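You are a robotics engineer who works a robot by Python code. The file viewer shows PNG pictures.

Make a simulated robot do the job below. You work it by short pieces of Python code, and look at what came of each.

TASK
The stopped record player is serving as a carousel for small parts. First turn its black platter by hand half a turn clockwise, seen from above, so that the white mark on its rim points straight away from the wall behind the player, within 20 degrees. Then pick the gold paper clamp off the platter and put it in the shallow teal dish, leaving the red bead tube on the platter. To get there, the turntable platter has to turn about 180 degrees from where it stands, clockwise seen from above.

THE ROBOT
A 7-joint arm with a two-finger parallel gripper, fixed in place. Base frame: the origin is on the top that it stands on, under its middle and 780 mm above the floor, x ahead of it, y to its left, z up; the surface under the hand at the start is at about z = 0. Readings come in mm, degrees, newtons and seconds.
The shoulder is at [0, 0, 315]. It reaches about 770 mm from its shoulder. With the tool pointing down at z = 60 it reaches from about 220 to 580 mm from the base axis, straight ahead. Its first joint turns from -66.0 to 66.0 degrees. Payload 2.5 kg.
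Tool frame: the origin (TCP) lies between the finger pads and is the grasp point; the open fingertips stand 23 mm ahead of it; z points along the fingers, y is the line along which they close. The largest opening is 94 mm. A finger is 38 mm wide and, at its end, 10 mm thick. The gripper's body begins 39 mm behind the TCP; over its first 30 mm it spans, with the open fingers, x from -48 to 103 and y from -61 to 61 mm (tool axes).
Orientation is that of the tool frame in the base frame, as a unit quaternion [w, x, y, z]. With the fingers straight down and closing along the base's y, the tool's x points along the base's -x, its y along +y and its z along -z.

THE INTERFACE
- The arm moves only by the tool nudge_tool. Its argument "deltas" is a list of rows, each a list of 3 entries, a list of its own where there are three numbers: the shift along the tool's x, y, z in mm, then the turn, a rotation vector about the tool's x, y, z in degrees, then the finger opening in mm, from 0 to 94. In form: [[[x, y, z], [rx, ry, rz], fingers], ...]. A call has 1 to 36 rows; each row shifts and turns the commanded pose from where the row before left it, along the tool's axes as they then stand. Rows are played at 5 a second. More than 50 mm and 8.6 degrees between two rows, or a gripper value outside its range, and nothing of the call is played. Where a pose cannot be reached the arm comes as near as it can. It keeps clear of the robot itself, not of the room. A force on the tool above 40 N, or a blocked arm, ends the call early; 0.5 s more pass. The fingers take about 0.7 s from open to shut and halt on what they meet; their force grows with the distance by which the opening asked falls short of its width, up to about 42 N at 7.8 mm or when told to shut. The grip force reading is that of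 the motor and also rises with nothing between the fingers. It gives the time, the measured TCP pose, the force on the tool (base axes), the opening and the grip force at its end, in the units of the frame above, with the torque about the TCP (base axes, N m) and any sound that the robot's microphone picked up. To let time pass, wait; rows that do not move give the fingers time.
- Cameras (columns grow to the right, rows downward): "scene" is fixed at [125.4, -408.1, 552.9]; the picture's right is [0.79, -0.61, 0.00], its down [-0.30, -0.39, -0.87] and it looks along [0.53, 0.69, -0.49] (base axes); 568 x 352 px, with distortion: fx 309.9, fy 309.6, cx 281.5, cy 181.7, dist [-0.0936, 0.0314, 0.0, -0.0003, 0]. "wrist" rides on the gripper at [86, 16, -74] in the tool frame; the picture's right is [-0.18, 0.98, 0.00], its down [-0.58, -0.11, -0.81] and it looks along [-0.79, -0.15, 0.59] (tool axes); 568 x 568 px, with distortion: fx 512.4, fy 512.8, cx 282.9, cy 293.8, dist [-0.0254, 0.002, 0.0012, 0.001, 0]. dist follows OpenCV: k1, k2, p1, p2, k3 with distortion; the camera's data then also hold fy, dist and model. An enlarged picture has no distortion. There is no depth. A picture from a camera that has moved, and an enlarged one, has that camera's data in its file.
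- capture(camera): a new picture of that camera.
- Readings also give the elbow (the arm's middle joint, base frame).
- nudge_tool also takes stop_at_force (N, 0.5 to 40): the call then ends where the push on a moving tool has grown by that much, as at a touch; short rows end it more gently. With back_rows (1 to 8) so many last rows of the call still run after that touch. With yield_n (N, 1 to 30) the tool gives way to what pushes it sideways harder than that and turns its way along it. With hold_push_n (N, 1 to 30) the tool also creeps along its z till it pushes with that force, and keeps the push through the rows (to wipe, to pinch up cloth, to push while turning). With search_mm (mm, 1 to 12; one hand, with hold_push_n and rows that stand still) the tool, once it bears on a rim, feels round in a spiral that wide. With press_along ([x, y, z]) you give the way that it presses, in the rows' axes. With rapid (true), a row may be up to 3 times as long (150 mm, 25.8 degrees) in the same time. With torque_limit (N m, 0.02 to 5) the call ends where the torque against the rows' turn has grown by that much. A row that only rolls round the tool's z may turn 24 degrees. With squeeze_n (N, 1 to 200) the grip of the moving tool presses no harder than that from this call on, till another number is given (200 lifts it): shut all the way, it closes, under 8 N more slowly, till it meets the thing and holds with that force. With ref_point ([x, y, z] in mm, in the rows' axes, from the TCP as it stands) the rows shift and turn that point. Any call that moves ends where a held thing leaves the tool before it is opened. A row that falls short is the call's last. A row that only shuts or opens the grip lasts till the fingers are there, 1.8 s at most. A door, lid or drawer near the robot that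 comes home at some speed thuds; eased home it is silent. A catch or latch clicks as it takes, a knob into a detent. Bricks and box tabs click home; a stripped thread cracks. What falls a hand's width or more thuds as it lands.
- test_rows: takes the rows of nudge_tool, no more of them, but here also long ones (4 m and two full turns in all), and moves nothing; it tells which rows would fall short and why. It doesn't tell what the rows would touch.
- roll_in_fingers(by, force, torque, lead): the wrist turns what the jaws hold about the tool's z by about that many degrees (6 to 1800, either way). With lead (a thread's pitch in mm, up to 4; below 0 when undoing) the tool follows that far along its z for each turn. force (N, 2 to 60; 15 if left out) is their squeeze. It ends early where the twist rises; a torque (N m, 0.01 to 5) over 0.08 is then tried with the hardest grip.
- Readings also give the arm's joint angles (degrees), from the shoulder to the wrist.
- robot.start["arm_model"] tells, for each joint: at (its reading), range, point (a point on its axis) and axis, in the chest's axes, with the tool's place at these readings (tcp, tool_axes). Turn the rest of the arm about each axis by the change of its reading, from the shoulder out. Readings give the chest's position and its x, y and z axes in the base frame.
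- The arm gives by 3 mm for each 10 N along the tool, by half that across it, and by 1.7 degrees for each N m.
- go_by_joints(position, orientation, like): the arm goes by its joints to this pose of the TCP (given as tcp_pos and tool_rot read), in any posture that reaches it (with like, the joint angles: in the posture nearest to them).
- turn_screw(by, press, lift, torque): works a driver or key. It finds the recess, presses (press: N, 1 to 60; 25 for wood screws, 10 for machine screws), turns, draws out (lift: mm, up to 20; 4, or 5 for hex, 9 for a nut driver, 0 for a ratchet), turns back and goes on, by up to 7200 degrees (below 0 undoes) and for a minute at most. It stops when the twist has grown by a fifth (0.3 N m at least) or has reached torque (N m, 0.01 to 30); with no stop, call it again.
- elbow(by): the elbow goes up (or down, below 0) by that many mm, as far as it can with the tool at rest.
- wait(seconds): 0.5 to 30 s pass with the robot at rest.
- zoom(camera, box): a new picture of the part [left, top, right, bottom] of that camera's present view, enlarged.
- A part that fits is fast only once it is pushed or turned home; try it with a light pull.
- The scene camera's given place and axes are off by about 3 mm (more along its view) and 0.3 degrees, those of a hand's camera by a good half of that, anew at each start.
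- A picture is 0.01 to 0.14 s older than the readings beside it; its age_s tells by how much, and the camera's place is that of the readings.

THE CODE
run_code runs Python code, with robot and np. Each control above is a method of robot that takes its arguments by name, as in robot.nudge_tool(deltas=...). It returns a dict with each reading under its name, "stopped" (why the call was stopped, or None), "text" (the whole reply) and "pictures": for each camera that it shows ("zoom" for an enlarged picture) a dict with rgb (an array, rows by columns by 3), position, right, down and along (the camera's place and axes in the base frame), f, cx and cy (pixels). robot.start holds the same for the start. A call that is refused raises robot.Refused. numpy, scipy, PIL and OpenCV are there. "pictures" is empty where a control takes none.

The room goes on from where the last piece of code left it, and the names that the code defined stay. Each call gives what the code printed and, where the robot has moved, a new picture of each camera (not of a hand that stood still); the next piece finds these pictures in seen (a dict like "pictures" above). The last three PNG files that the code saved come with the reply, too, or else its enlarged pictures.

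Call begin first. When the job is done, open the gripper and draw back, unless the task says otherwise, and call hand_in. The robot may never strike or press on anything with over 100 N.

Request:
begin()

```text
The code runs in /workdir/runs/start0.
time: 0.0
tcp_pos: [416.9, 81.1, 237.8]
tool_rot: [-0.001, 0.0, 1.0, 0.0]
force: [0.1, -0.3, 0.3]
ft_torque: [-0.01, -0.04, 0.0]
opening: 93.8
finger_force: 0.0
joint angles: [-11.9, 28.5, -1.1, 98.0, 0.7, 53.4, 10.6]
elbow: [163.8, 32.6, 566.9]
chest position: [-0.2, 0.2, 314.4]
chest axes: [[1.0, 0.0, 0.0], [0.0, 1.0, 0.0], [0.0, 0.0, 1.0]]
at 0 s; pictures: scene, wrist
```

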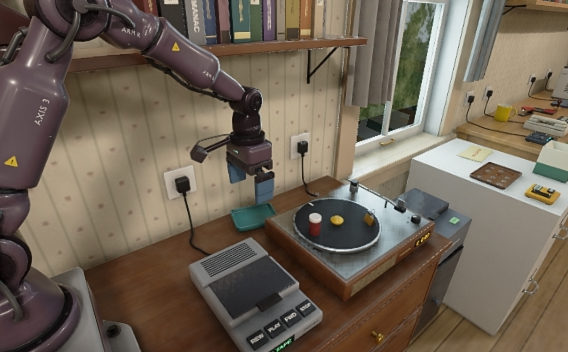

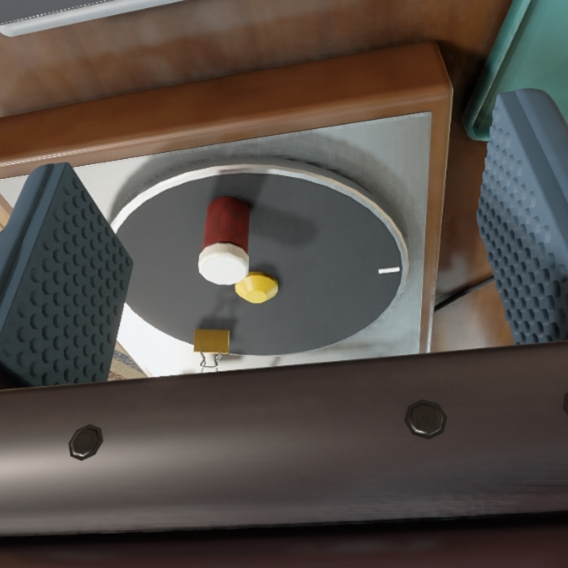

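```python
print(robot.start.keys())
print(robot.start['arm_model'])
for k,v in robot.start['pictures'].items():
    print(k,{a:b for a,b in v.items() if a!='rgb'})
z=robot.zoom(camera='scene',box=[220,150,450,310])
print(z['text'])
z2=robot.zoom(camera='scene',box=[285,180,395,260])
```

```text
dict_keys(['stopped', 'text', 'time', 'tcp_pos', 'tool_rot', 'force', 'ft_torque', 'opening', 'finger_force', 'joint angles', 'elbow', 'chest position', 'chest axes', 'pictures', 'arm_model'])
{'at': [-11.93, 28.52, -1.1, 98.03, 0.65, 53.44, 10.58], 'range': [[-64.0, 64.0], [-84.0, 118.0], [-147.0, 147.0], [2.0, 147.0], [-164.0, 164.0], [-115.0, 115.0], [-172.0, 172.0]], 'point': [[0.0, 0.0, -115.0], [0.0, 0.0, 0.0], [42.0, 8.9, 79.1], [163.8, 34.1, 250.5], [255.6, 51.5, 215.4], [416.7, 81.6, 93.9], [416.7, 81.6, 29.9]], 'axis': [[0.0, 0.0, -1.0], [-0.2067, 0.9784, 0.0], [0.4672, 0.0987, 0.8786], [-0.1902, 0.9817, -0.0092], [0.7898, 0.1474, -0.5954], [-0.1835, 0.983, 0.0], [0.0003, 0.0001, -1.0]], 'slides': [False, False, False, False, False, False, False], 'tcp': [416.7, 81.6, -77.1], 'tool_axes': [[-1.0, 0.0, -0.0003], [0.0, 1.0, 0.0001], [0.0003, 0.0001, -1.0]]}
scene {'position': array([ 125.4, -408.1,  552.9]), 'right': array([ 0.7923, -0.6101,  0.    ]), 'down': array([-0.2981, -0.3872, -0.8725]), 'along': array([ 0.5323,  0.6913, -0.4887]), 'f': 309.9, 'cx': 281.5, 'cy': 181.7, 'fy': 309.6, 'dist': array([-0.0936,  0.0314,  0.    , -0.0003,  0.    ]), 'model': 'radial', 'age_s': 0.019}
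wrist {'position': array([330. ,  96.2, 313.5]), 'right': array([ 0.1845,  0.9828, -0.0012]), 'down': array([ 0.5805, -0.108 ,  0.807 ]), 'along': array([ 0.793 , -0.1496, -0.5906]), 'f': 512.4, 'cx': 282.9, 'cy': 293.8, 'fy': 512.8, 'dist': array([-0.0254,  0.002 ,  0.0012,  0.001 ,  0.    ]), 'model': 'radial', 'age_s': 0.017}
2.11 times; it has an f, cx and cy of its own
at 0 s; pictures: 002_zoom.png, 003_zoom.png
```

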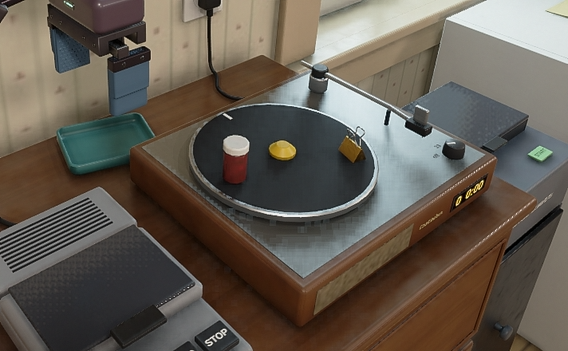

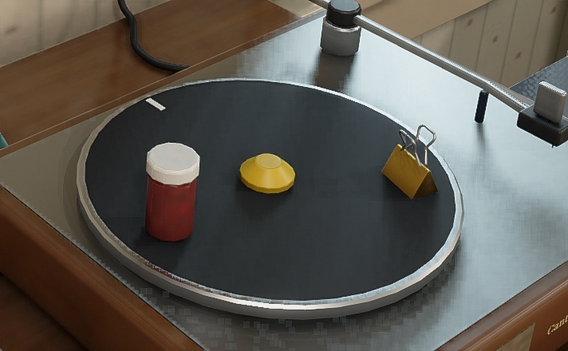

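```python
import cv2
from scipy.spatial.transform import Rotation as Rot
from PIL import Image
def ray(p,u,v):
    fx=p['f'];fy=p.get('fy',fx)
    K=np.array([[fx,0,p['cx']],[0,fy,p['cy']],[0,0,1.]])
    d=p.get('dist',None)
    if d is None: d=np.zeros(5)
    x,y=cv2.undistortPoints(np.array([[[u,v]]],float),K,np.array(d,float))[0,0]
    r=x*np.array(p['right'])+y*np.array(p['down'])+np.array(p['along'])
    return np.array(p['position'],float),r/np.linalg.norm(r)
def onz(p,u,v,z):
    o,r=ray(p,u,v); return o+r*(z-o[2])/r[2]
def tri(*obs):
    A=np.zeros((3,3));b=np.zeros(3);R=[]
    for p,u,v in obs:
        o,r=ray(p,u,v);M=np.eye(3)-np.outer(r,r);A+=M;b+=M@o;R.append((o,M))
    X=np.linalg.solve(A,b)
    return X.round(1),[round(float(np.linalg.norm(M@(X-o))),1) for o,M in R]
def proj(p,X):
    X=np.atleast_2d(np.array(X,float))-np.array(p['position'])
    c=np.stack([X@np.array(p['right']),X@np.array(p['down']),X@np.array(p['along'])],1)
    fx=p['f'];fy=p.get('fy',fx)
    K=np.array([[fx,0,p['cx']],[0,fy,p['cy']],[0,0,1.]])
    d=p.get('dist',None)
    if d is None: d=np.zeros(5)
    return cv2.projectPoints(c,np.zeros(3),np.zeros(3),K,np.array(d,float))[0][:,0]
W0=robot.start['pictures']['wrist'];S0=robot.start['pictures']['scene']
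Z1=z['pictures']['zoom'];Z2=z2['pictures']['zoom']
print({a:b for a,b in Z2.items() if a!='rgb'})
print('mark',tri((W0,389,270),(Z2,155,104)))
print('hub top',tri((W0,258,295),(Z2,267,160)))
print('tube top',tri((W0,223,264),(Z2,173,157)))
print('clamp',tri((W0,211,352),(Z2,410,157)))
print('corner',tri((W0,432,112),(Z1,146,151)))
w=robot.zoom(camera='wrist',box=[90,130,450,400])
```

```text
{'position': array([ 125.4, -408.1,  552.9]), 'right': array([ 0.7923, -0.6101,  0.    ]), 'down': array([-0.2981, -0.3872, -0.8725]), 'along': array([ 0.5323,  0.6913, -0.4887]), 'f': 1333.9, 'cx': 27.7, 'cy': 7.2, 'age_s': 0.019}
mark (array([636.3, 118.6,  73.1]), [0.9, 0.9])
hub top (array([634.8,  19.5,  84.8]), [0.2, 0.2])
tube top (array([553.8,  18.2, 121.7]), [1.2, 1.2])
clamp (array([696.5, -36.2,  92.7]), [1.1, 1.1])
corner (array([524.1, 149.6,  47.2]), [0.1, 0.1])
at 0 s; pictures: 004_zoom.png
```

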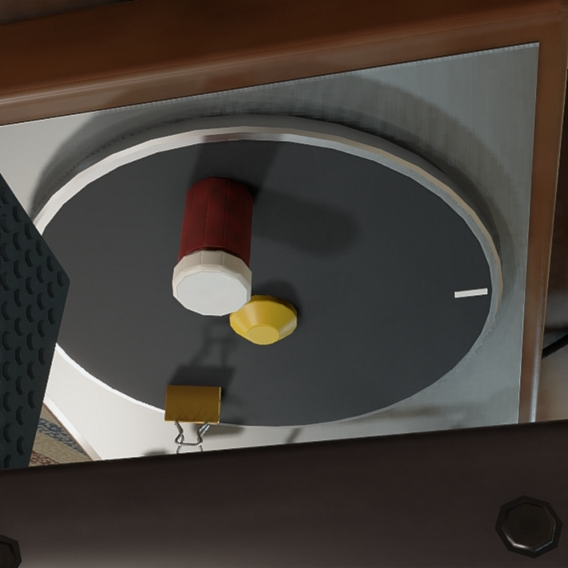

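```python
WZ=w['pictures']['zoom']
def fitc(P):
    P=np.array(P)[:,:2];A=np.c_[2*P,np.ones(len(P))];s=np.linalg.lstsq(A,(P**2).sum(1),rcond=None)[0]
    r=np.sqrt(s[2]+s[0]**2+s[1]**2);return s[:2].round(1),round(r,1),(np.linalg.norm(P-s[:2],axis=1)-r).round(1)
def darkedge(p,C,z,angs):
    g=cv2.cvtColor(p['rgb'],cv2.COLOR_RGB2GRAY).astype(np.float32);out=[]
    for a in angs:
        rs=np.arange(100,128,0.2);P=np.c_[C[0]+rs*np.cos(np.radians(a)),C[1]+rs*np.sin(np.radians(a)),np.full(len(rs),z)]
        uv=proj(p,P).astype(np.float32)
        v=cv2.remap(g,uv[None,:,0],uv[None,:,1],cv2.INTER_LINEAR)[0]
        i=np.argmax(v>np.median(v[:10])+30)
        out.append(P[i])
    return np.array(out)
for zz in (70,73,76):
    print(zz,'wrist',fitc(darkedge(WZ,(635,19),zz,[-30,-10,10,30,50,70,105,120,140,160,200,220,235])))
    print(zz,'scene',fitc(darkedge(Z2,(635,19),zz,[20,40,60,105,120,140,160,200,220,240,260,280,300])))
# deck edges
print('deck',[onz(W0,u,v,50).round() for u,v in [(432,112),(420,353),(0,179),(200,149)]])
print('deck',[onz(Z1,u,v,50).round() for u,v in [(146,151),(303,279),(487,156),(312,71)]])
print('desk back edge',[onz(S0,u,v,0).round() for u,v in [(86,270),(150,246),(200,226),(300,186),(327,176)]])
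print('dish',[onz(Z1,u,v,20).round() for u,v in [(57,129),(139,112),(156,137),(69,172)]])
z3=robot.zoom(camera='scene',box=[210,180,300,250])
z4=robot.zoom(camera='scene',box=[345,190,395,240])
```

```text
70 wrist (array([641.9,  17.9]), np.float64(111.6), array([ 3.9,  0.2, -0.4, -1. , -0.9, -0.9, -0.2,  0.2,  0.7,  1.3,  2.4,
        2.5, -8.3]))
70 scene (array([637.6,  21.2]), np.float64(109.4), array([-0.1, -0.2, -0.2,  0.2,  0. ,  0.2,  0.3, -0.2, -0.4, -0.3, -0.1,
        0.4,  0.3]))
73 wrist (array([637.9,  19.2]), np.float64(109.9), array([ 2.7,  0.8, -0. , -0.6, -0.9, -0.9, -0.5, -0. ,  0.6,  1.2,  2.5,
        2.7, -8. ]))
73 scene (array([634.3,  18.5]), np.float64(108.6), array([-0.4, -0. , -0.1,  0.1,  0.3,  0.2,  0.1, -0.2, -0.5, -0.2,  0.2,
        0.4,  0.3]))
76 wrist (array([634.1,  20.2]), np.float64(108.5), array([ 2.5,  0.9,  0.2, -0.5, -0.8, -1.1, -0.5, -0. ,  0.6,  1.2,  2.4,
        2.8, -8. ]))
76 scene (array([631.1,  15.8]), np.float64(108.0), array([-0.4,  0.1, -0.2,  0. ,  0.4,  0.2, -0.1, -0.1, -0.4, -0. ,  0.1,
        0.1,  0.4]))
deck [array([522., 149.,  50.]), array([811., 150.,  50.]), array([ 520., -134.,   50.]), array([522.,   7.,  50.])]
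deck [array([522., 147.,  50.]), array([ 520., -122.,   50.]), array([ 859., -126.,   50.]), array([851., 157.,  50.])]
desk back edge [array([ 69., 314.,   0.]), array([229., 309.,   0.]), array([377., 309.,   0.]), array([761., 309.,   0.]), array([891., 304.,   0.])]
dish [array([476., 300.,  20.]), array([595., 265.,  20.]), array([576., 198.,  20.]), array([439., 204.,  20.])]
at 0 s; pictures: 005_zoom.png, 006_zoom.png
```

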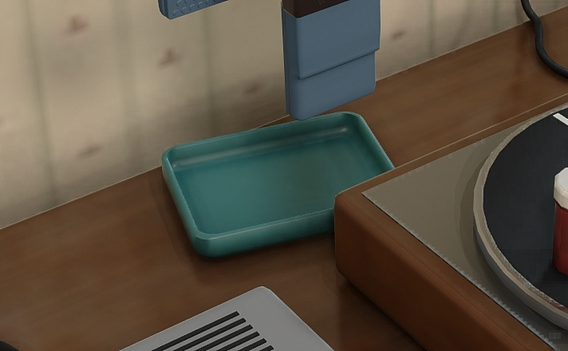

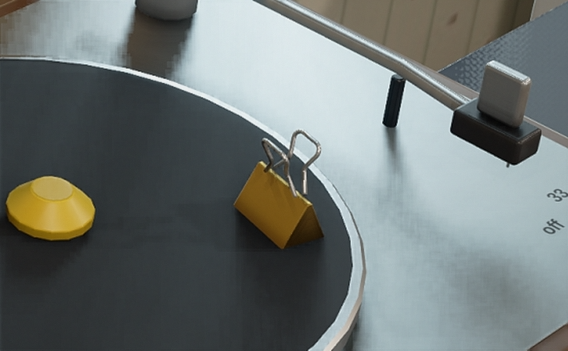

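```python
state={'r':robot.start}
def Rq(q): return Rot.from_quat([q[1],q[2],q[3],q[0]])
def pose():
    r=state['r'];return np.array(r['tcp_pos'],float),Rq(r['tool_rot'])
RD=Rot.from_matrix(np.diag([-1.,1,-1]))
def ori(yaw=0,tilt=0,tiltaz=None):
    # yaw about base z; tilt: fingertips lean toward azimuth tiltaz (default: yaw)
    az=np.radians(yaw if tiltaz is None else tiltaz)
    ax=np.array([np.sin(az),-np.cos(az),0])
    return Rot.from_rotvec(ax*np.radians(tilt))*Rot.from_euler('z',yaw,degrees=True)*RD
def rows_for(wps,g,step=25,astep=5,start=None):
    p,R=pose() if start is None else start
    rows=[]
    for P,Q in wps:
        P=np.array(P,float);rv=(R.inv()*Q).as_rotvec()
        n=int(max(1,np.ceil(np.linalg.norm(P-p)/step),np.ceil(np.degrees(np.linalg.norm(rv))/astep)))
        d=(P-p)/n
        for i in range(n):
            rows.append([R.inv().apply(d).tolist(),np.degrees(rv/n).tolist(),g])
            R=R*Rot.from_rotvec(rv/n)
        p=P
    return rows
def show(r):
    print({k:r.get(k) for k in ('stopped','time','tcp_pos','tool_rot','force','ft_torque','opening','finger_force','joint angles')})
def nudge(rows,**kw):
    r=robot.nudge_tool(deltas=rows,**kw);state['r']=r;show(r);return r
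def move(P,Q,g,step=25,astep=5,**kw):
    return nudge(rows_for([(P,Q)],g,step,astep),**kw)
def still(g,n=3): return [[[0,0,0],[0,0,0],g]]*n
C=np.array([635.,19.])
def pp(a,r,z): return np.array([C[0]+r*np.cos(np.radians(a)),C[1]+r*np.sin(np.radians(a)),z])
print(ori(0,10).apply([0,0,1]))
for t in (0,4,8):
    rows=rows_for([(pp(a,88,96),ori(0,t)) for a in (240,230,220,180,140,130,120)],0,step=1000,astep=100)
    print(t,robot.test_rows(deltas=rows)['text'])
```

```text
[ 0.17364818  0.         -0.98480775]
0 every row is in reach
4 every row is in reach
8 every row is in reach
at 0 s; pictures: scene, wrist
```

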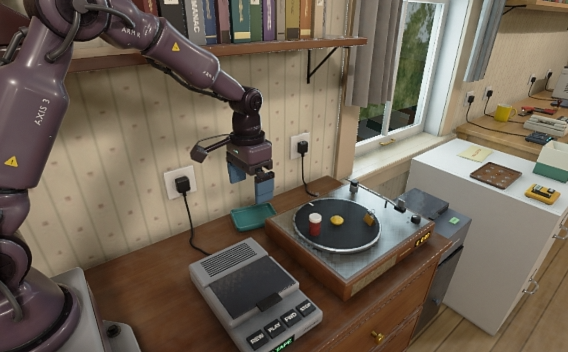

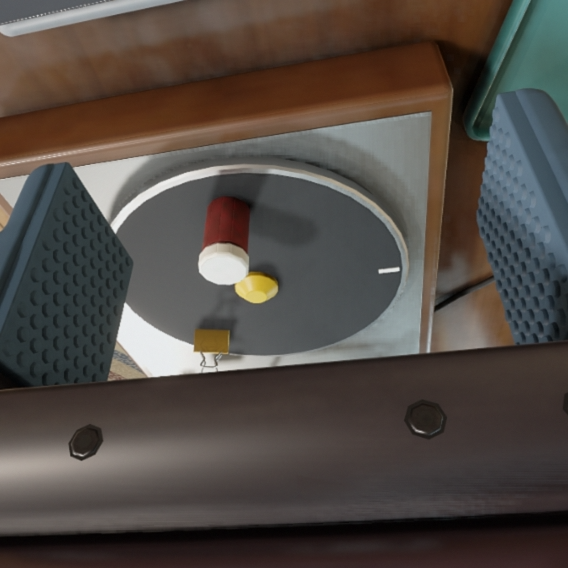

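```python
move(pp(230,84,200)+[-25,0,0],ori(50),0,step=25,astep=6)
move(pp(230,84,125),ori(50),0,step=15)
```

```text
{'stopped': None, 'time': 2.2, 'tcp_pos': [553.3, -42.8, 202.2], 'tool_rot': [-0.002, -0.422, 0.906, 0.001], 'force': [0.2, 0.1, -0.5], 'ft_torque': [0.0, 0.01, 0.03], 'opening': 0.0, 'finger_force': 31.5, 'joint angles': [8.3, 57.3, 8.2, 54.2, -7.2, 69.1, -51.3]}
{'stopped': None, 'time': 3.8, 'tcp_pos': [585.6, -46.2, 124.5], 'tool_rot': [0.001, -0.423, 0.906, -0.001], 'force': [0.4, 0.0, -0.6], 'ft_torque': [0.01, 0.0, -0.01], 'opening': 0.0, 'finger_force': 32.0, 'joint angles': [6.9, 73.8, 7.5, 36.7, -7.9, 69.6, -52.1]}
at 4 s; pictures: scene, wrist
```

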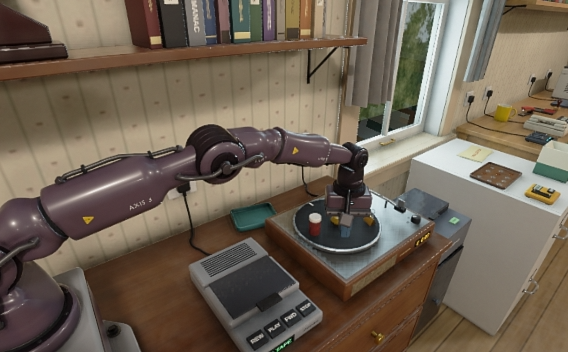

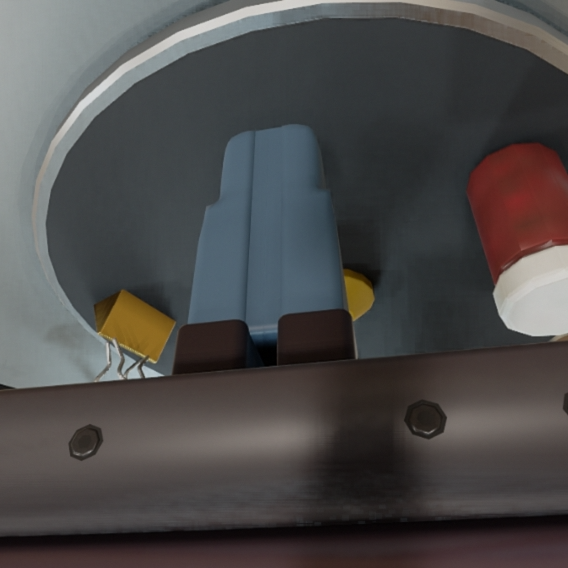

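```python
def move(P,Q,g,step=25,astep=5,settle=2,**kw):
    return nudge(rows_for([(P,Q)],g,step,astep)+still(g,settle),**kw)
r=robot.wait(seconds=0.5);state['r']=r;show(r)
move(pp(230,84,106),ori(50),0,step=6,stop_at_force=4)
r=nudge([[[0,0,1.0],[0,0,0],0]]*16,stop_at_force=2)
print(r['text'])
z=robot.zoom(camera='scene',box=[285,175,395,260])
```

```text
{'stopped': None, 'time': 4.3, 'tcp_pos': [585.5, -46.4, 125.0], 'tool_rot': [0.002, -0.423, 0.906, -0.002], 'force': [-0.3, -1.1, -0.4], 'ft_torque': [-0.05, 0.0, 0.04], 'opening': 0.0, 'finger_force': 32.3, 'joint angles': [6.9, 73.6, 7.5, 36.9, -7.9, 69.5, -52.0]}
{'stopped': None, 'time': 5.7, 'tcp_pos': [580.3, -46.3, 105.0], 'tool_rot': [0.002, -0.423, 0.906, -0.002], 'force': [-0.2, -0.1, 0.3], 'ft_torque': [0.0, 0.02, -0.02], 'opening': 0.0, 'finger_force': 32.2, 'joint angles': [7.0, 74.0, 7.4, 40.0, -8.0, 66.1, -51.8]}
{'stopped': "stopped in row 11: the force on the tool changed by as much as was asked; the commanded pose now lies on the row's line, as far along as the tool got", 'time': 8.5, 'tcp_pos': [578.8, -45.1, 94.6], 'tool_rot': [0.002, -0.423, 0.906, -0.002], 'force': [-1.2, -0.7, 0.2], 'ft_torque': [0.02, -0.01, -0.01], 'opening': 0.0, 'finger_force': 31.9, 'joint angles': [7.0, 75.0, 7.4, 39.9, -8.0, 65.2, -51.7]}
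time: 8.5
tcp_pos: [578.8, -45.1, 94.6]
tool_rot: [0.002, -0.423, 0.906, -0.002]
force: [-1.2, -0.7, 0.2]
ft_torque: [0.02, -0.01, -0.01]
opening: 0.0
finger_force: 31.9
joint angles: [7.0, 75.0, 7.4, 39.9, -8.0, 65.2, -51.7]
elbow: [295.4, -33.7, 366.7]
joints allow a turn about the tool's z of: [240.0, -130.0]
chest position: [-0.2, 0.2, 314.4]
chest axes: [[1.0, 0.0, 0.0], [0.0, 1.0, 0.0], [0.0, 0.0, 1.0]]
stopped in row 11: the force on the tool changed by as much as was asked; the commanded pose now lies on the row's line, as far along as the tool got
at 8 s; pictures: scene, wrist, 017_zoom.png
```

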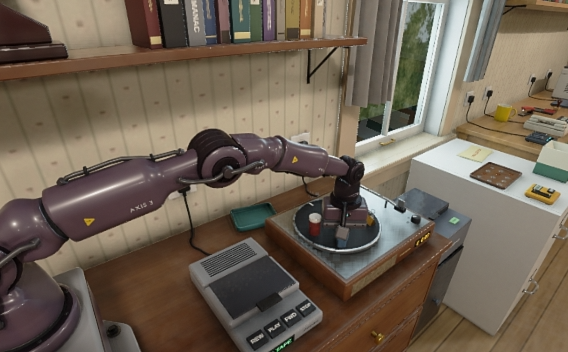

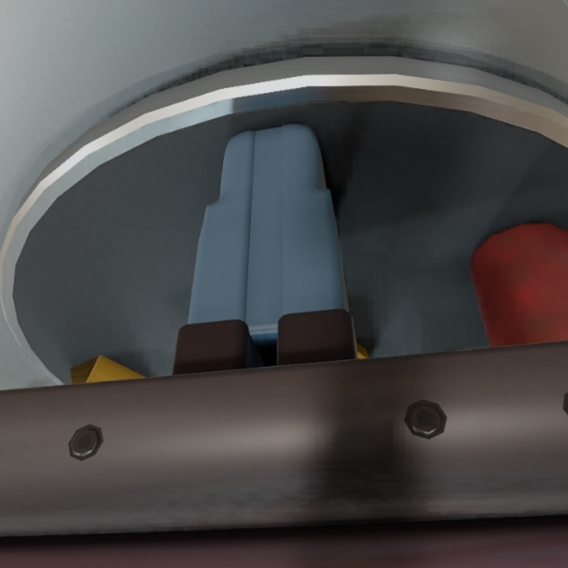

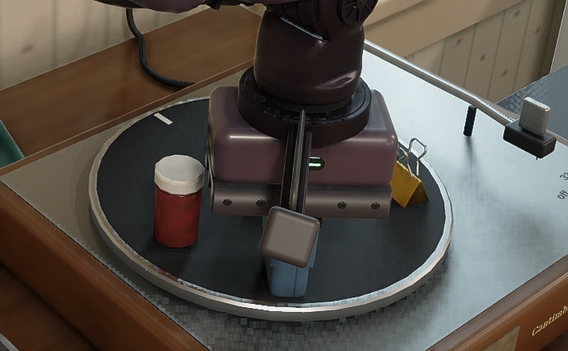

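```python
def arc(deg,dper=2.5,tail=2,head=0):
    p,R=pose();n=int(np.ceil(abs(deg)/dper));c=np.array([C[0],C[1],p[2]])
    wps=[]
    for i in range(1,n+1):
        T=Rot.from_euler('z',-deg*i/n,degrees=True)
        wps.append((c+T.apply(p-c),T*R))
    return still(0,head)+rows_for(wps,0,step=45,astep=8)+still(0,tail)
r=nudge(still(0,6),hold_push_n=4);print(r['text'].splitlines()[-1])
r=nudge(arc(15,1.5,3),hold_push_n=4);print(r['text'].splitlines()[-1])
z=robot.zoom(camera='scene',box=[285,175,395,260])
```

```text
{'stopped': None, 'time': 9.8, 'tcp_pos': [579.3, -45.5, 94.6], 'tool_rot': [0.0, -0.422, 0.906, 0.001], 'force': [-0.5, -0.3, 3.5], 'ft_torque': [-0.01, 0.0, -0.01], 'opening': 0.0, 'finger_force': 32.3, 'joint angles': [7.0, 75.5, 7.5, 39.0, -7.9, 65.9, -51.9]}
chest axes: [[1.0, 0.0, 0.0001], [0.0, 1.0, 0.0], [-0.0001, 0.0, 1.0]]
{'stopped': None, 'time': 12.7, 'tcp_pos': [565.3, -30.3, 95.9], 'tool_rot': [-0.001, -0.303, 0.953, -0.001], 'force': [-1.1, -1.4, 3.5], 'ft_torque': [0.01, -0.01, -0.03], 'opening': 0.0, 'finger_force': 32.1, 'joint angles': [5.0, 70.4, 4.9, 49.3, -5.4, 60.4, -36.0]}
chest axes: [[1.0, 0.0, 0.0001], [0.0, 1.0, 0.0], [-0.0001, 0.0, 1.0]]
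at 13 s; pictures: scene, wrist, 021_zoom.png
```

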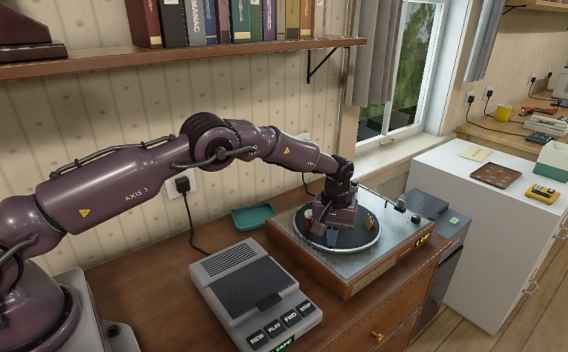

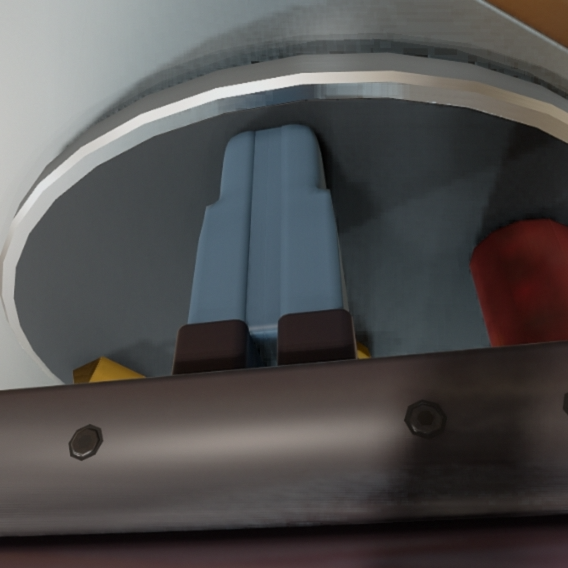

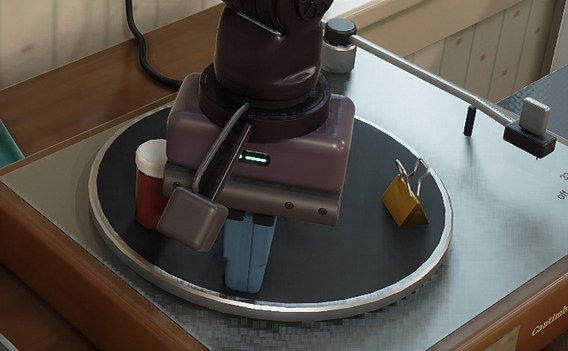

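```python
r=nudge(arc(40,2,2),hold_push_n=4)
if not r['stopped']:
    r=nudge(arc(40,2,4),hold_push_n=4)
z=robot.zoom(camera='scene',box=[285,175,395,260])
```

```text
{'stopped': None, 'time': 17.2, 'tcp_pos': [551.2, 27.9, 95.6], 'tool_rot': [0.001, 0.043, 0.999, 0.0], 'force': [-1.0, 1.3, 5.5], 'ft_torque': [0.03, 0.06, 0.03], 'opening': 0.0, 'finger_force': 31.6, 'joint angles': [-4.2, 66.7, -2.8, 56.8, 3.1, 56.5, 6.4]}
{'stopped': None, 'time': 22.2, 'tcp_pos': [577.1, 78.5, 95.2], 'tool_rot': [0.0, 0.383, 0.924, 0.002], 'force': [-0.2, -0.6, 2.8], 'ft_torque': [0.04, 0.01, 0.0], 'opening': 0.0, 'finger_force': 31.0, 'joint angles': [-11.2, 75.3, -10.0, 39.7, 10.8, 65.5, 49.1]}
at 22 s; pictures: scene, wrist, 025_zoom.png
```

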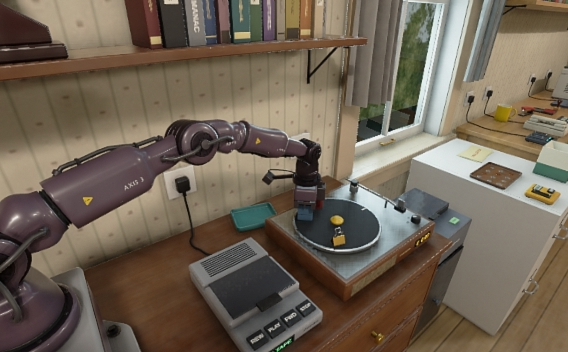

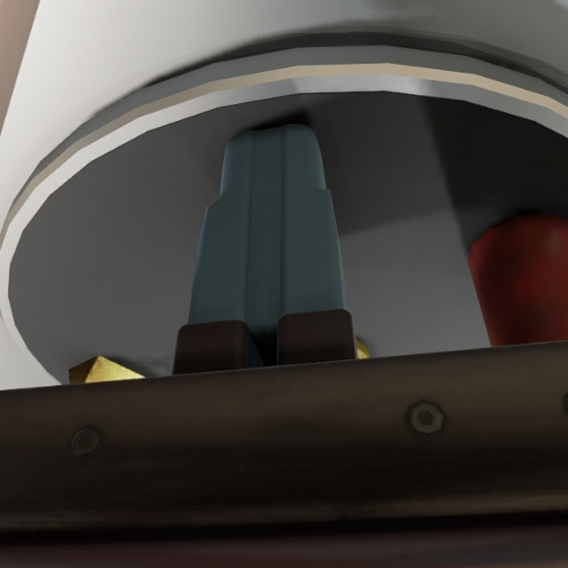

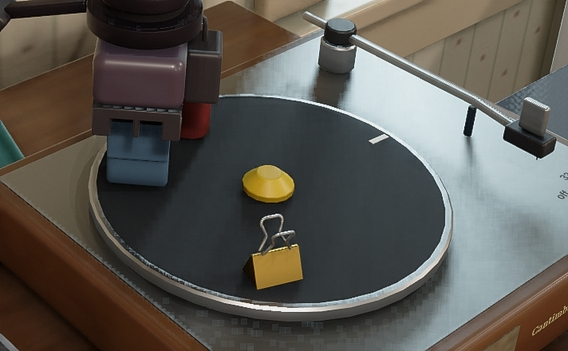

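```python
nudge([[[0,0,-2],[0,0,0],0]]*3+[[[0,0,-10],[0,0,0],0]]*6+still(0,2))
move(pp(180,84,160),ori(0),0,step=15,astep=6,settle=3)
z=robot.zoom(camera='scene',box=[285,175,395,260])
def ang(P): 
    d=np.array(P)[:2]-C;return round(float(np.degrees(np.arctan2(d[1],d[0]))),1),round(float(np.linalg.norm(d)),1)
print('start mark',ang(onz(Z2,155,104,73)),'now',ang(onz(z['pictures']['zoom'],378,139,73)))
```

```text
{'stopped': None, 'time': 24.5, 'tcp_pos': [574.5, 77.7, 160.7], 'tool_rot': [0.001, 0.382, 0.924, 0.002], 'force': [0.3, 0.1, -0.7], 'ft_torque': [0.01, 0.01, 0.01], 'opening': 0.0, 'finger_force': 32.3, 'joint angles': [-11.4, 67.7, -10.3, 42.2, 10.3, 70.6, 48.9]}
{'stopped': None, 'time': 27.0, 'tcp_pos': [553.7, 20.5, 158.7], 'tool_rot': [0.0, 0.0, 1.0, 0.0], 'force': [0.5, 0.7, -0.5], 'ft_torque': [-0.01, 0.02, 0.03], 'opening': 0.0, 'finger_force': 31.5, 'joint angles': [-3.2, 59.9, -2.4, 57.2, 2.3, 62.9, 1.0]}
start mark (89.9, 98.8) now (-5.0, 98.7)
at 27 s; pictures: scene, wrist, 029_zoom.png
```

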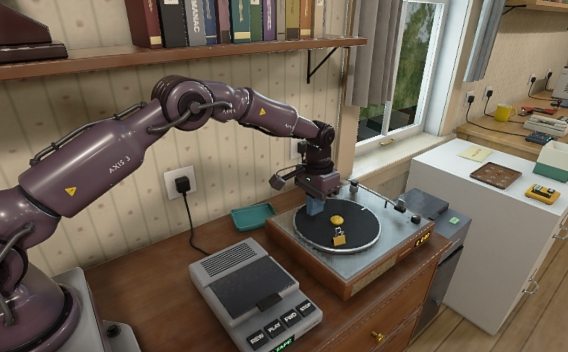

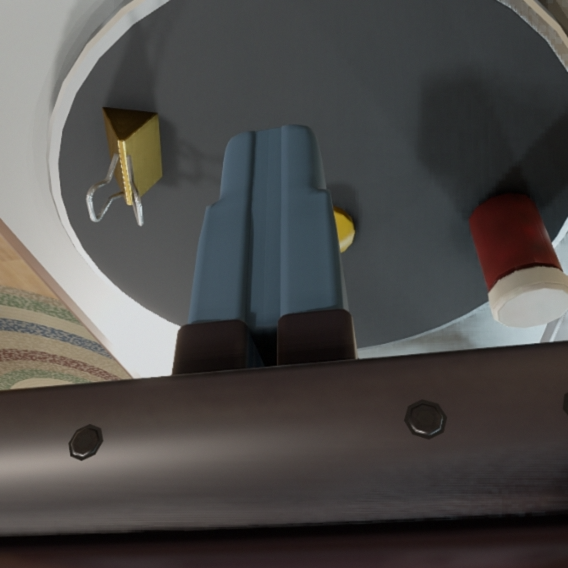

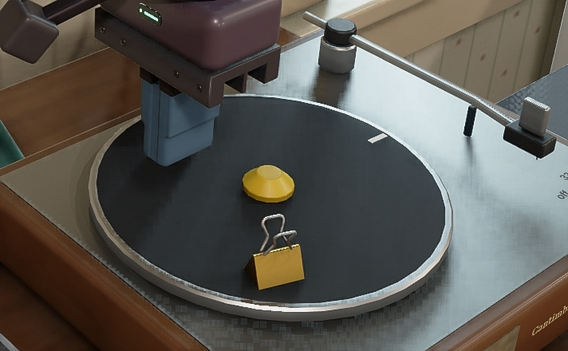

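```python
Zc=z['pictures']['zoom'];Wc=seen['wrist']
print('base corners wrist',[ (onz(Wc,u,v,73).round(1),ang(onz(Wc,u,v,73))) for u,v in [(103,107),(158,113),(162,176)]])
print('base corners scene',[ (onz(Zc,u,v,73).round(1),ang(onz(Zc,u,v,73))) for u,v in [(258,290),(303,280),(243,270)]])
print('ridge',tri((Wc,122,141),(Zc,254,255)),tri((Wc,130,203),(Zc,298,246)))
print('handle',tri((Wc,139,222),(Zc,274,214)),tri((Wc,92,208),(Zc,286,232)))
```

```text
base corners wrist [(array([558. , -46.7,  73. ]), (-139.5, 101.2)), (array([564.1, -28.4,  73. ]), (-146.2, 85.3)), (array([591.9, -37.8,  73. ]), (-127.2, 71.3))]
base corners scene [(array([558.5, -46.6,  73. ]), (-139.4, 100.7)), (array([585.3, -56.3,  73. ]), (-123.4, 90.3)), (array([564.2, -29.1,  73. ]), (-145.8, 85.6))]
ridge (array([561.9, -37.6,  90.4]), [0.6, 0.6]) (array([588.8, -46.9,  89.9]), [0.1, 0.1])
handle (array([579. , -35.3, 110.9]), [0.4, 0.4]) (array([572.8, -49.6, 109.1]), [0.6, 0.6])
at 27 s; pictures: none, as the robot has not moved
```

```python
def touchdown(a):
    r=move(pp(a,83,102),ori(a-180),0,step=6,stop_at_force=4)
    if r['stopped']: return False
    r=nudge([[[0,0,1.0],[0,0,0],0]]*12,stop_at_force=2)
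    if not r['stopped'] or r['tcp_pos'][2]>98: return False
    r=nudge(still(0,6),hold_push_n=4)
    return True
def liftoff():
    return nudge([[[0,0,-2],[0,0,0],0]]*3+[[[0,0,-10],[0,0,0],0]]*6+still(0,3))
if touchdown(180):
    r=nudge(arc(43,2,4),hold_push_n=4)
    if not r['stopped']: liftoff()
z=robot.zoom(camera='scene',box=[285,175,395,260])
```

```text
{'stopped': None, 'time': 29.8, 'tcp_pos': [551.3, 19.1, 101.8], 'tool_rot': [0.0, 0.0, 1.0, 0.0], 'force': [0.6, 0.2, -0.3], 'ft_torque': [-0.02, -0.02, -0.03], 'opening': 0.0, 'finger_force': 32.2, 'joint angles': [-3.1, 65.8, -2.2, 57.3, 2.4, 56.9, 1.0]}
{'stopped': "stopped in row 9: the force on the tool changed by as much as was asked; the commanded pose now lies on the row's line, as far along as the tool got", 'time': 32.1, 'tcp_pos': [549.7, 19.2, 94.5], 'tool_rot': [0.0, 0.0, 1.0, 0.0], 'force': [-0.2, 0.5, 0.2], 'ft_torque': [0.01, 0.01, -0.05], 'opening': 0.0, 'finger_force': 32.0, 'joint angles': [-3.1, 66.4, -2.2, 57.3, 2.4, 56.3, 0.9]}
{'stopped': None, 'time': 33.5, 'tcp_pos': [549.7, 19.3, 94.5], 'tool_rot': [0.0, 0.0, 1.0, 0.0], 'force': [-1.6, 0.3, 4.1], 'ft_torque': [-0.01, 0.08, -0.03], 'opening': 0.0, 'finger_force': 32.1, 'joint angles': [-3.0, 66.5, -2.2, 57.3, 2.4, 56.3, 0.9]}
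{'stopped': None, 'time': 39.0, 'tcp_pos': [575.3, 76.9, 96.3], 'tool_rot': [0.001, 0.363, 0.932, 0.002], 'force': [-0.8, 1.1, 2.4], 'ft_torque': [0.04, 0.04, 0.01], 'opening': 0.0, 'finger_force': 31.3, 'joint angles': [-11.1, 74.6, -9.9, 41.1, 10.8, 64.7, 46.4]}
{'stopped': None, 'time': 41.5, 'tcp_pos': [573.2, 77.7, 158.7], 'tool_rot': [0.001, 0.363, 0.932, 0.002], 'force': [0.8, 1.0, 0.7], 'ft_torque': [-0.01, -0.03, -0.03], 'opening': 0.0, 'finger_force': 32.3, 'joint angles': [-11.3, 67.4, -10.3, 42.8, 10.2, 70.3, 46.5]}
at 42 s; pictures: scene, wrist, 036_zoom.png
```

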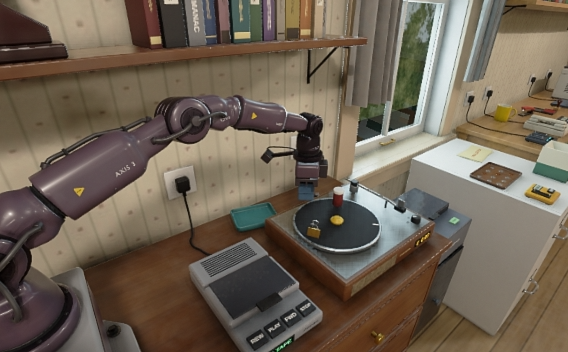

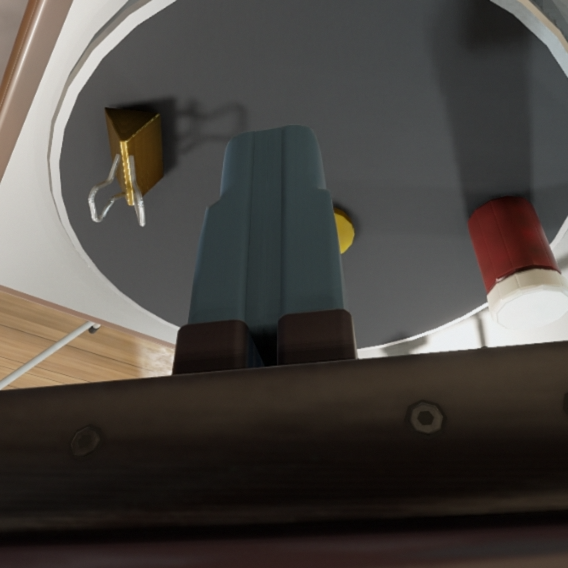

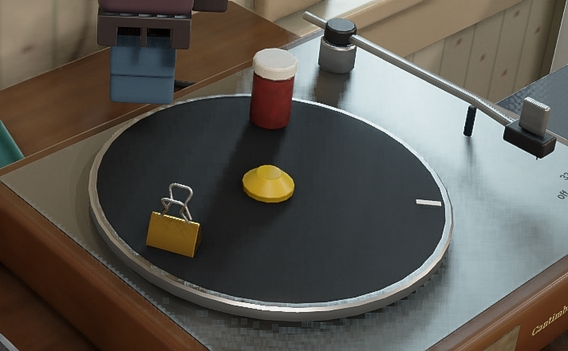

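```python
print('mark',ang(onz(z['pictures']['zoom'],428,202,73)))
nudge(rows_for([(pp(180,83,165),ori(0)),(pp(228,83,160),ori(48))],0,step=15,astep=6)+still(0,3))
move(pp(228,83,130),ori(48),0,step=10)
z=robot.zoom(camera='scene',box=[285,175,395,260])
```

```text
mark (-47.1, 99.5)
{'stopped': None, 'time': 45.6, 'tcp_pos': [580.0, -45.3, 159.7], 'tool_rot': [-0.003, -0.404, 0.915, 0.001], 'force': [1.0, 0.8, 0.2], 'ft_torque': [0.01, 0.02, 0.01], 'opening': 0.0, 'finger_force': 31.5, 'joint angles': [6.3, 68.7, 5.7, 39.8, -5.7, 72.1, -50.1]}
{'stopped': None, 'time': 46.7, 'tcp_pos': [580.1, -41.5, 130.1], 'tool_rot': [0.003, -0.408, 0.913, 0.0], 'force': [-0.1, -1.0, -0.9], 'ft_torque': [-0.04, -0.02, 0.01], 'opening': 0.0, 'finger_force': 32.1, 'joint angles': [6.1, 70.7, 5.7, 41.4, -5.8, 67.8, -50.2]}
at 47 s; pictures: scene, wrist, 040_zoom.png
```

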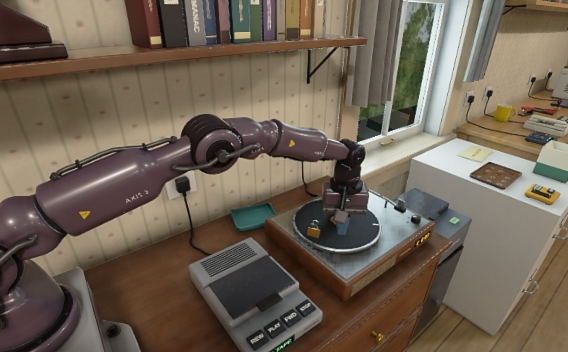

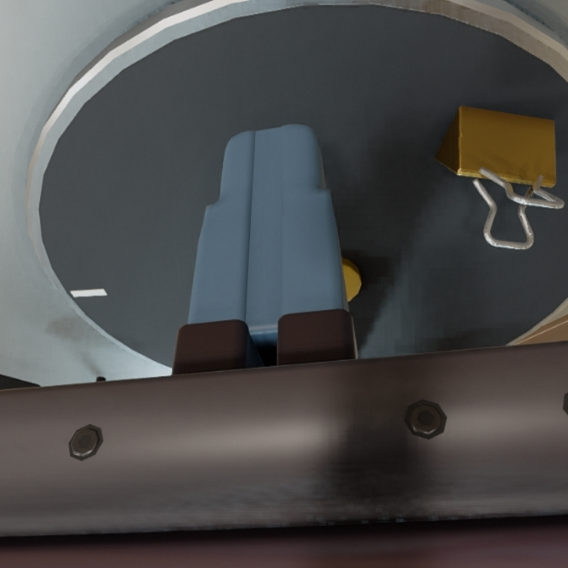

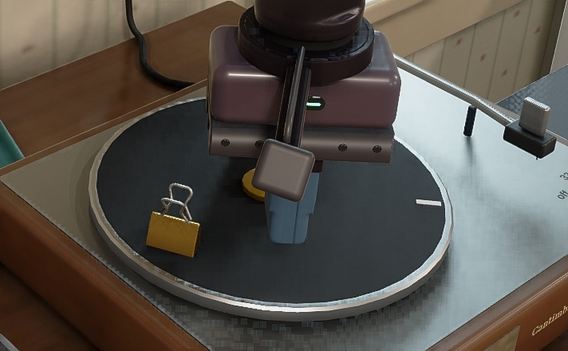

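```python
if touchdown(228):
    r=nudge(arc(43,2,4),hold_push_n=4)
    if not r['stopped']: liftoff()
z=robot.zoom(camera='scene',box=[285,175,395,260])
```

```text
{'stopped': None, 'time': 48.4, 'tcp_pos': [579.8, -42.6, 101.5], 'tool_rot': [-0.002, -0.408, 0.913, -0.002], 'force': [-0.4, 0.7, 0.8], 'ft_torque': [-0.02, -0.01, -0.02], 'opening': 0.0, 'finger_force': 32.2, 'joint angles': [5.9, 74.0, 5.4, 40.4, -6.1, 65.8, -50.1]}
{'stopped': "stopped in row 10: the force on the tool changed by as much as was asked; the commanded pose now lies on the row's line, as far along as the tool got", 'time': 51.0, 'tcp_pos': [578.8, -42.4, 95.3], 'tool_rot': [-0.002, -0.408, 0.913, -0.002], 'force': [0.4, -0.1, 1.4], 'ft_torque': [0.02, -0.01, 0.0], 'opening': 0.0, 'finger_force': 31.8, 'joint angles': [6.0, 74.9, 5.4, 40.0, -6.1, 65.3, -50.2]}
{'stopped': None, 'time': 52.3, 'tcp_pos': [578.6, -42.2, 95.3], 'tool_rot': [0.001, -0.407, 0.913, -0.003], 'force': [-1.0, -1.5, 4.4], 'ft_torque': [0.07, -0.05, -0.02], 'opening': 0.0, 'finger_force': 31.4, 'joint angles': [6.0, 74.7, 5.4, 40.5, -6.1, 64.9, -50.1]}
{'stopped': None, 'time': 57.9, 'tcp_pos': [553.7, 12.5, 94.6], 'tool_rot': [-0.004, -0.043, 0.999, -0.003], 'force': [0.0, -0.2, 4.8], 'ft_torque': [-0.02, -0.08, -0.03], 'opening': 0.0, 'finger_force': 31.9, 'joint angles': [-2.4, 67.3, -2.3, 55.4, 2.3, 57.7, -4.6]}
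{'stopped': None, 'time': 60.3, 'tcp_pos': [552.3, 11.9, 160.4], 'tool_rot': [-0.003, -0.041, 0.999, -0.002], 'force': [-0.4, 0.5, 0.0], 'ft_torque': [-0.01, 0.0, -0.01], 'opening': 0.0, 'finger_force': 32.2, 'joint angles': [-2.4, 60.0, -2.4, 56.7, 2.1, 63.9, -4.6]}
at 60 s; pictures: scene, wrist, 047_zoom.png
```

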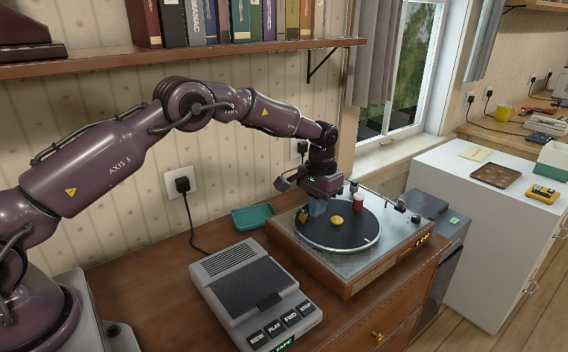

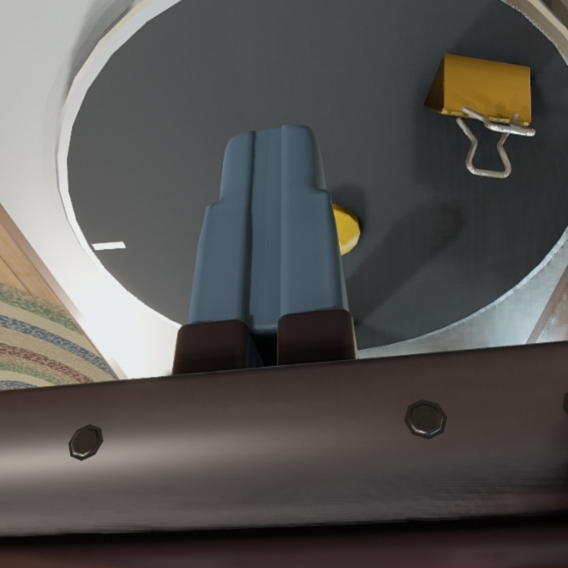

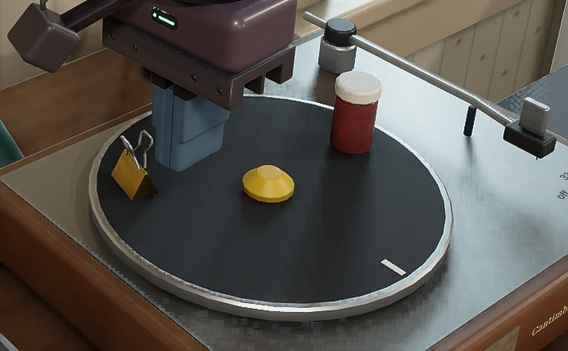

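```python
Zc=z['pictures']['zoom'];Wc=seen['wrist']
print('mark',ang(onz(Zc,393,267,73)),ang(onz(Wc,109,246,73)))
print('base wrist',[onz(Wc,u,v,73).round(1) for u,v in [(444,54),(530,66),(424,105)]])
print('base scene',[onz(Zc,u,v,73).round(1) for u,v in [(131,199),(111,176),(159,192)]])
print('ridge wrist',[onz(Wc,u,v,90).round(1) for u,v in [(442,112),(531,123)]])
T=Rot.from_euler('z',-85,degrees=True)
print('pred',T.apply(np.array([575.2,-42.4,0])-[*C,0])+[*C,0],-19-85)
```

```text
mark (-89.7, 99.6) (-89.9, 100.5)
base wrist [array([555.9,  62.3,  73. ]), array([562.8,  91.5,  73. ]), array([574.4,  57.9,  73. ])]
base scene [array([557.3,  61.9,  73. ]), array([563.2,  88.2,  73. ]), array([576.2,  56.6,  73. ])]
ridge wrist [array([566.1,  59.9,  90. ]), array([573. ,  89.7,  90. ])]
pred [568.62173212  73.22108034   0.        ] -104
at 60 s; pictures: none, as the robot has not moved
```

```python
def ony(p,u,v,y):
    o,r=ray(p,u,v); return (o+r*(y-o[1])/r[1]).round()
for y in (310,330):
    print(y,'bracket',ony(S0,308,83,y),ony(S0,308,49,y),'shelf back low',ony(S0,75,72,y),ony(S0,200,58,y),'sockets',ony(S0,180,182,y),ony(S0,300,146,y))
for zz in (440,460,480):
    print(zz,'shelf front',onz(S0,366,43,zz).round(),onz(S0,200,55,zz).round(),onz(seen['scene'],20,78,zz).round())
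move([520,60,200],ori(5),60,step=15,settle=0)
move([440,150,190],ori(15),60,step=15,astep=4,settle=4)
print(state['r']['elbow'])
```

```text
310 bracket [781. 310. 357.] [776. 310. 457.] shelf back low [177. 310. 459.] [438. 310. 459.] sockets [343. 310. 159.] [756. 310. 155.]
330 bracket [799. 330. 352.] [794. 330. 454.] shelf back low [178. 330. 456.] [447. 330. 456.] sockets [349. 330. 148.] [773. 330. 144.]
440 shelf front [1269.  488.  440.] [530. 518. 440.] [ 80. 465. 440.]
460 shelf front [1066.  330.  460.] [458. 354. 460.] [ 88. 310. 460.]
480 shelf front [864. 171. 480.] [387. 190. 480.] [ 96. 156. 480.]
{'stopped': None, 'time': 61.7, 'tcp_pos': [520.4, 60.6, 198.6], 'tool_rot': [-0.003, -0.044, 0.999, -0.002], 'force': [-0.8, 0.8, -0.7], 'ft_torque': [-0.01, 0.01, 0.01], 'opening': 60.0, 'finger_force': 0.0, 'joint angles': [-8.0, 49.9, -2.3, 68.3, 1.7, 62.1, 0.6]}
{'stopped': None, 'time': 64.4, 'tcp_pos': [439.7, 148.8, 188.4], 'tool_rot': [0.002, -0.132, 0.991, 0.002], 'force': [-0.3, 1.1, 0.0], 'ft_torque': [-0.02, 0.0, 0.01], 'opening': 60.0, 'finger_force': 0.0, 'joint angles': [-18.2, 40.0, 0.7, 88.8, -0.4, 51.0, 3.7]}
[203.7, 63.1, 523.4]
at 64 s; pictures: scene, wrist
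```

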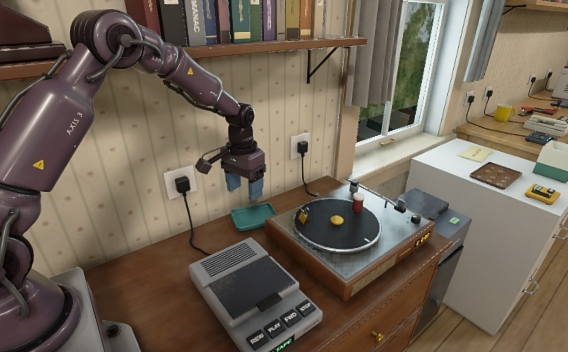

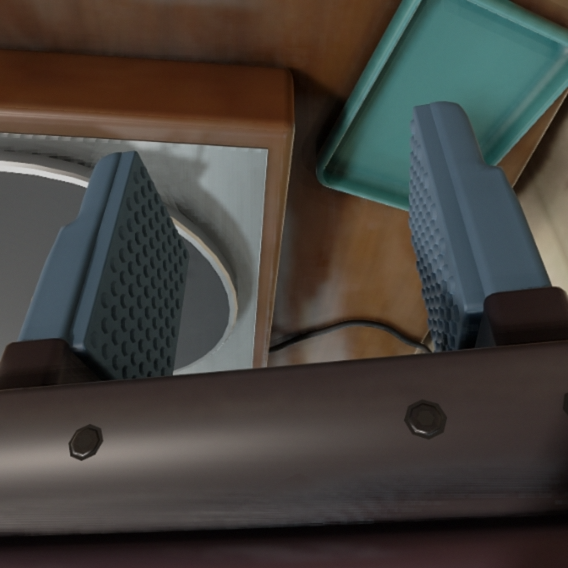

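```python
Wd=seen['wrist'];Z3=z3['pictures']['zoom']
for zz in (12,16,20):
    print(zz,'wrist',[onz(Wd,u,v,zz).round() for u,v in [(318,178),(408,208),(403,2),(512,2),(567,30),(567,88),(492,167)]])
    print(zz,'scene',[onz(Z3,u,v,zz).round() for u,v in [(163,152),(355,112),(197,242),(333,212),(393,166)]])
print('wall foot',[onz(Wd,u,v,0).round() for u,v in [(565,92),(515,185)]])
print('player',onz(Wd,294,135,50).round(),onz(Wd,292,70,0).round())
move([400,170,170],ori(15),94,step=15,astep=4,settle=4)
print(state['r']['elbow'])
```

```text
12 wrist [array([572., 182.,  12.]), array([594., 247.,  12.]), array([461., 207.,  12.]), array([457., 259.,  12.]), array([467., 292.,  12.]), array([498., 309.,  12.]), array([554., 290.,  12.])]
12 scene [array([480., 309.,  12.]), array([600., 273.,  12.]), array([451., 219.,  12.]), array([528., 195.,  12.]), array([583., 210.,  12.])]
16 wrist [array([569., 181.,  16.]), array([590., 245.,  16.]), array([460., 206.,  16.]), array([455., 257.,  16.]), array([465., 290.,  16.]), array([495., 306.,  16.]), array([551., 287.,  16.])]
16 scene [array([477., 304.,  16.]), array([596., 268.,  16.]), array([449., 214.,  16.]), array([525., 190.,  16.]), array([580., 206.,  16.])]
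20 wrist [array([565., 181.,  20.]), array([586., 244.,  20.]), array([458., 205.,  20.]), array([453., 255.,  20.]), array([464., 287.,  20.]), array([493., 303.,  20.]), array([548., 285.,  20.])]
20 scene [array([475., 298.,  20.]), array([593., 263.,  20.]), array([446., 209.,  20.]), array([522., 186.,  20.]), array([577., 201.,  20.])]
wall foot [array([507., 317.,   0.]), array([578., 319.,   0.])]
player [513. 160.  50.] [507. 159.   0.]
{'stopped': None, 'time': 66.1, 'tcp_pos': [401.2, 170.3, 171.8], 'tool_rot': [0.002, -0.132, 0.991, 0.002], 'force': [-0.6, 0.5, 0.3], 'ft_torque': [-0.02, -0.02, -0.01], 'opening': 94.1, 'finger_force': 0.1, 'joint angles': [-22.3, 37.4, 0.9, 97.9, -0.7, 44.5, 8.3]}
[188.7, 81.3, 539.5]
at 66 s; pictures: scene, wrist
```

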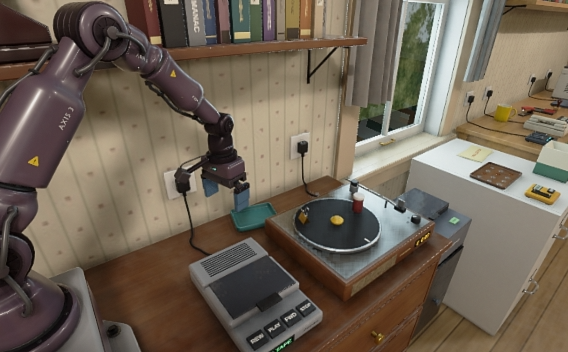

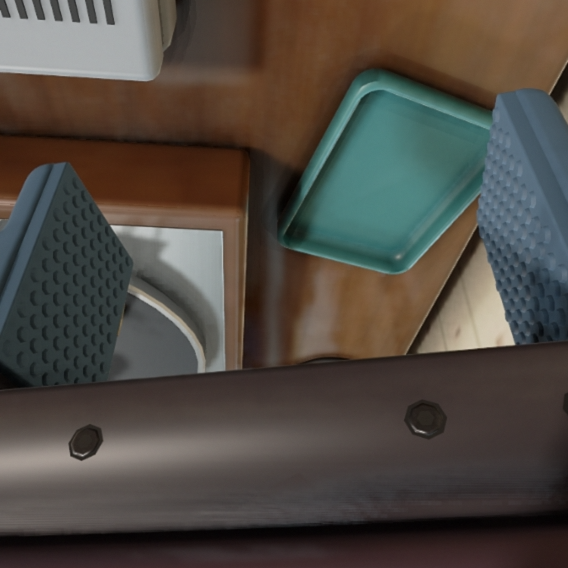

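```python
Wd=seen['wrist']
for zz in (16,20):
    P=np.array([onz(Wd,u,v,zz) for u,v in [(364,66),(276,244),(403,277)]]);print(P.round(),(P[0]+P[2])/2)
print('wall foot',[onz(Wd,u,v,0).round() for u,v in [(565,68),(408,352)]])
move([450,100,185],ori(5),60,step=15,astep=4,settle=0)
move([560,76,165],ori(-13.5),60,step=15,astep=4,settle=4)
move([569,74.3,145],ori(-13.5),60,step=8,astep=4,settle=4)
z=robot.zoom(camera='scene',box=[275,175,355,245])
```

```text
[[441. 213.  16.]
 [571. 180.  16.]
 [599. 276.  16.]] [519.98457656 244.28199258  16.        ]
[[438. 212.  20.]
 [566. 180.  20.]
 [594. 274.  20.]] [516.37143635 242.86480508  20.        ]
wall foot [array([442., 320.,   0.]), array([735., 320.,   0.])]
{'stopped': None, 'time': 67.8, 'tcp_pos': [449.3, 99.9, 185.1], 'tool_rot': [-0.003, -0.044, 0.999, 0.0], 'force': [-0.1, 0.1, 0.2], 'ft_torque': [0.02, -0.01, -0.01], 'opening': 60.1, 'finger_force': 0.0, 'joint angles': [-13.8, 39.9, -1.9, 90.0, 1.6, 50.4, 6.2]}
{'stopped': None, 'time': 70.3, 'tcp_pos': [558.0, 74.7, 164.1], 'tool_rot': [0.0, 0.117, 0.993, -0.003], 'force': [-0.4, -0.3, -0.7], 'ft_torque': [0.02, -0.01, 0.01], 'opening': 60.1, 'finger_force': 0.0, 'joint angles': [-10.3, 62.2, -5.8, 51.5, 5.4, 66.6, 18.9]}
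{'stopped': None, 'time': 71.8, 'tcp_pos': [569.1, 74.5, 146.2], 'tool_rot': [0.001, 0.121, 0.993, 0.002], 'force': [-0.5, -1.3, 0.0], 'ft_torque': [-0.01, 0.01, 0.0], 'opening': 60.1, 'finger_force': 0.0, 'joint angles': [-9.6, 66.9, -5.6, 46.0, 5.7, 67.1, 19.1]}
at 72 s; pictures: scene, wrist, 057_zoom.png
```

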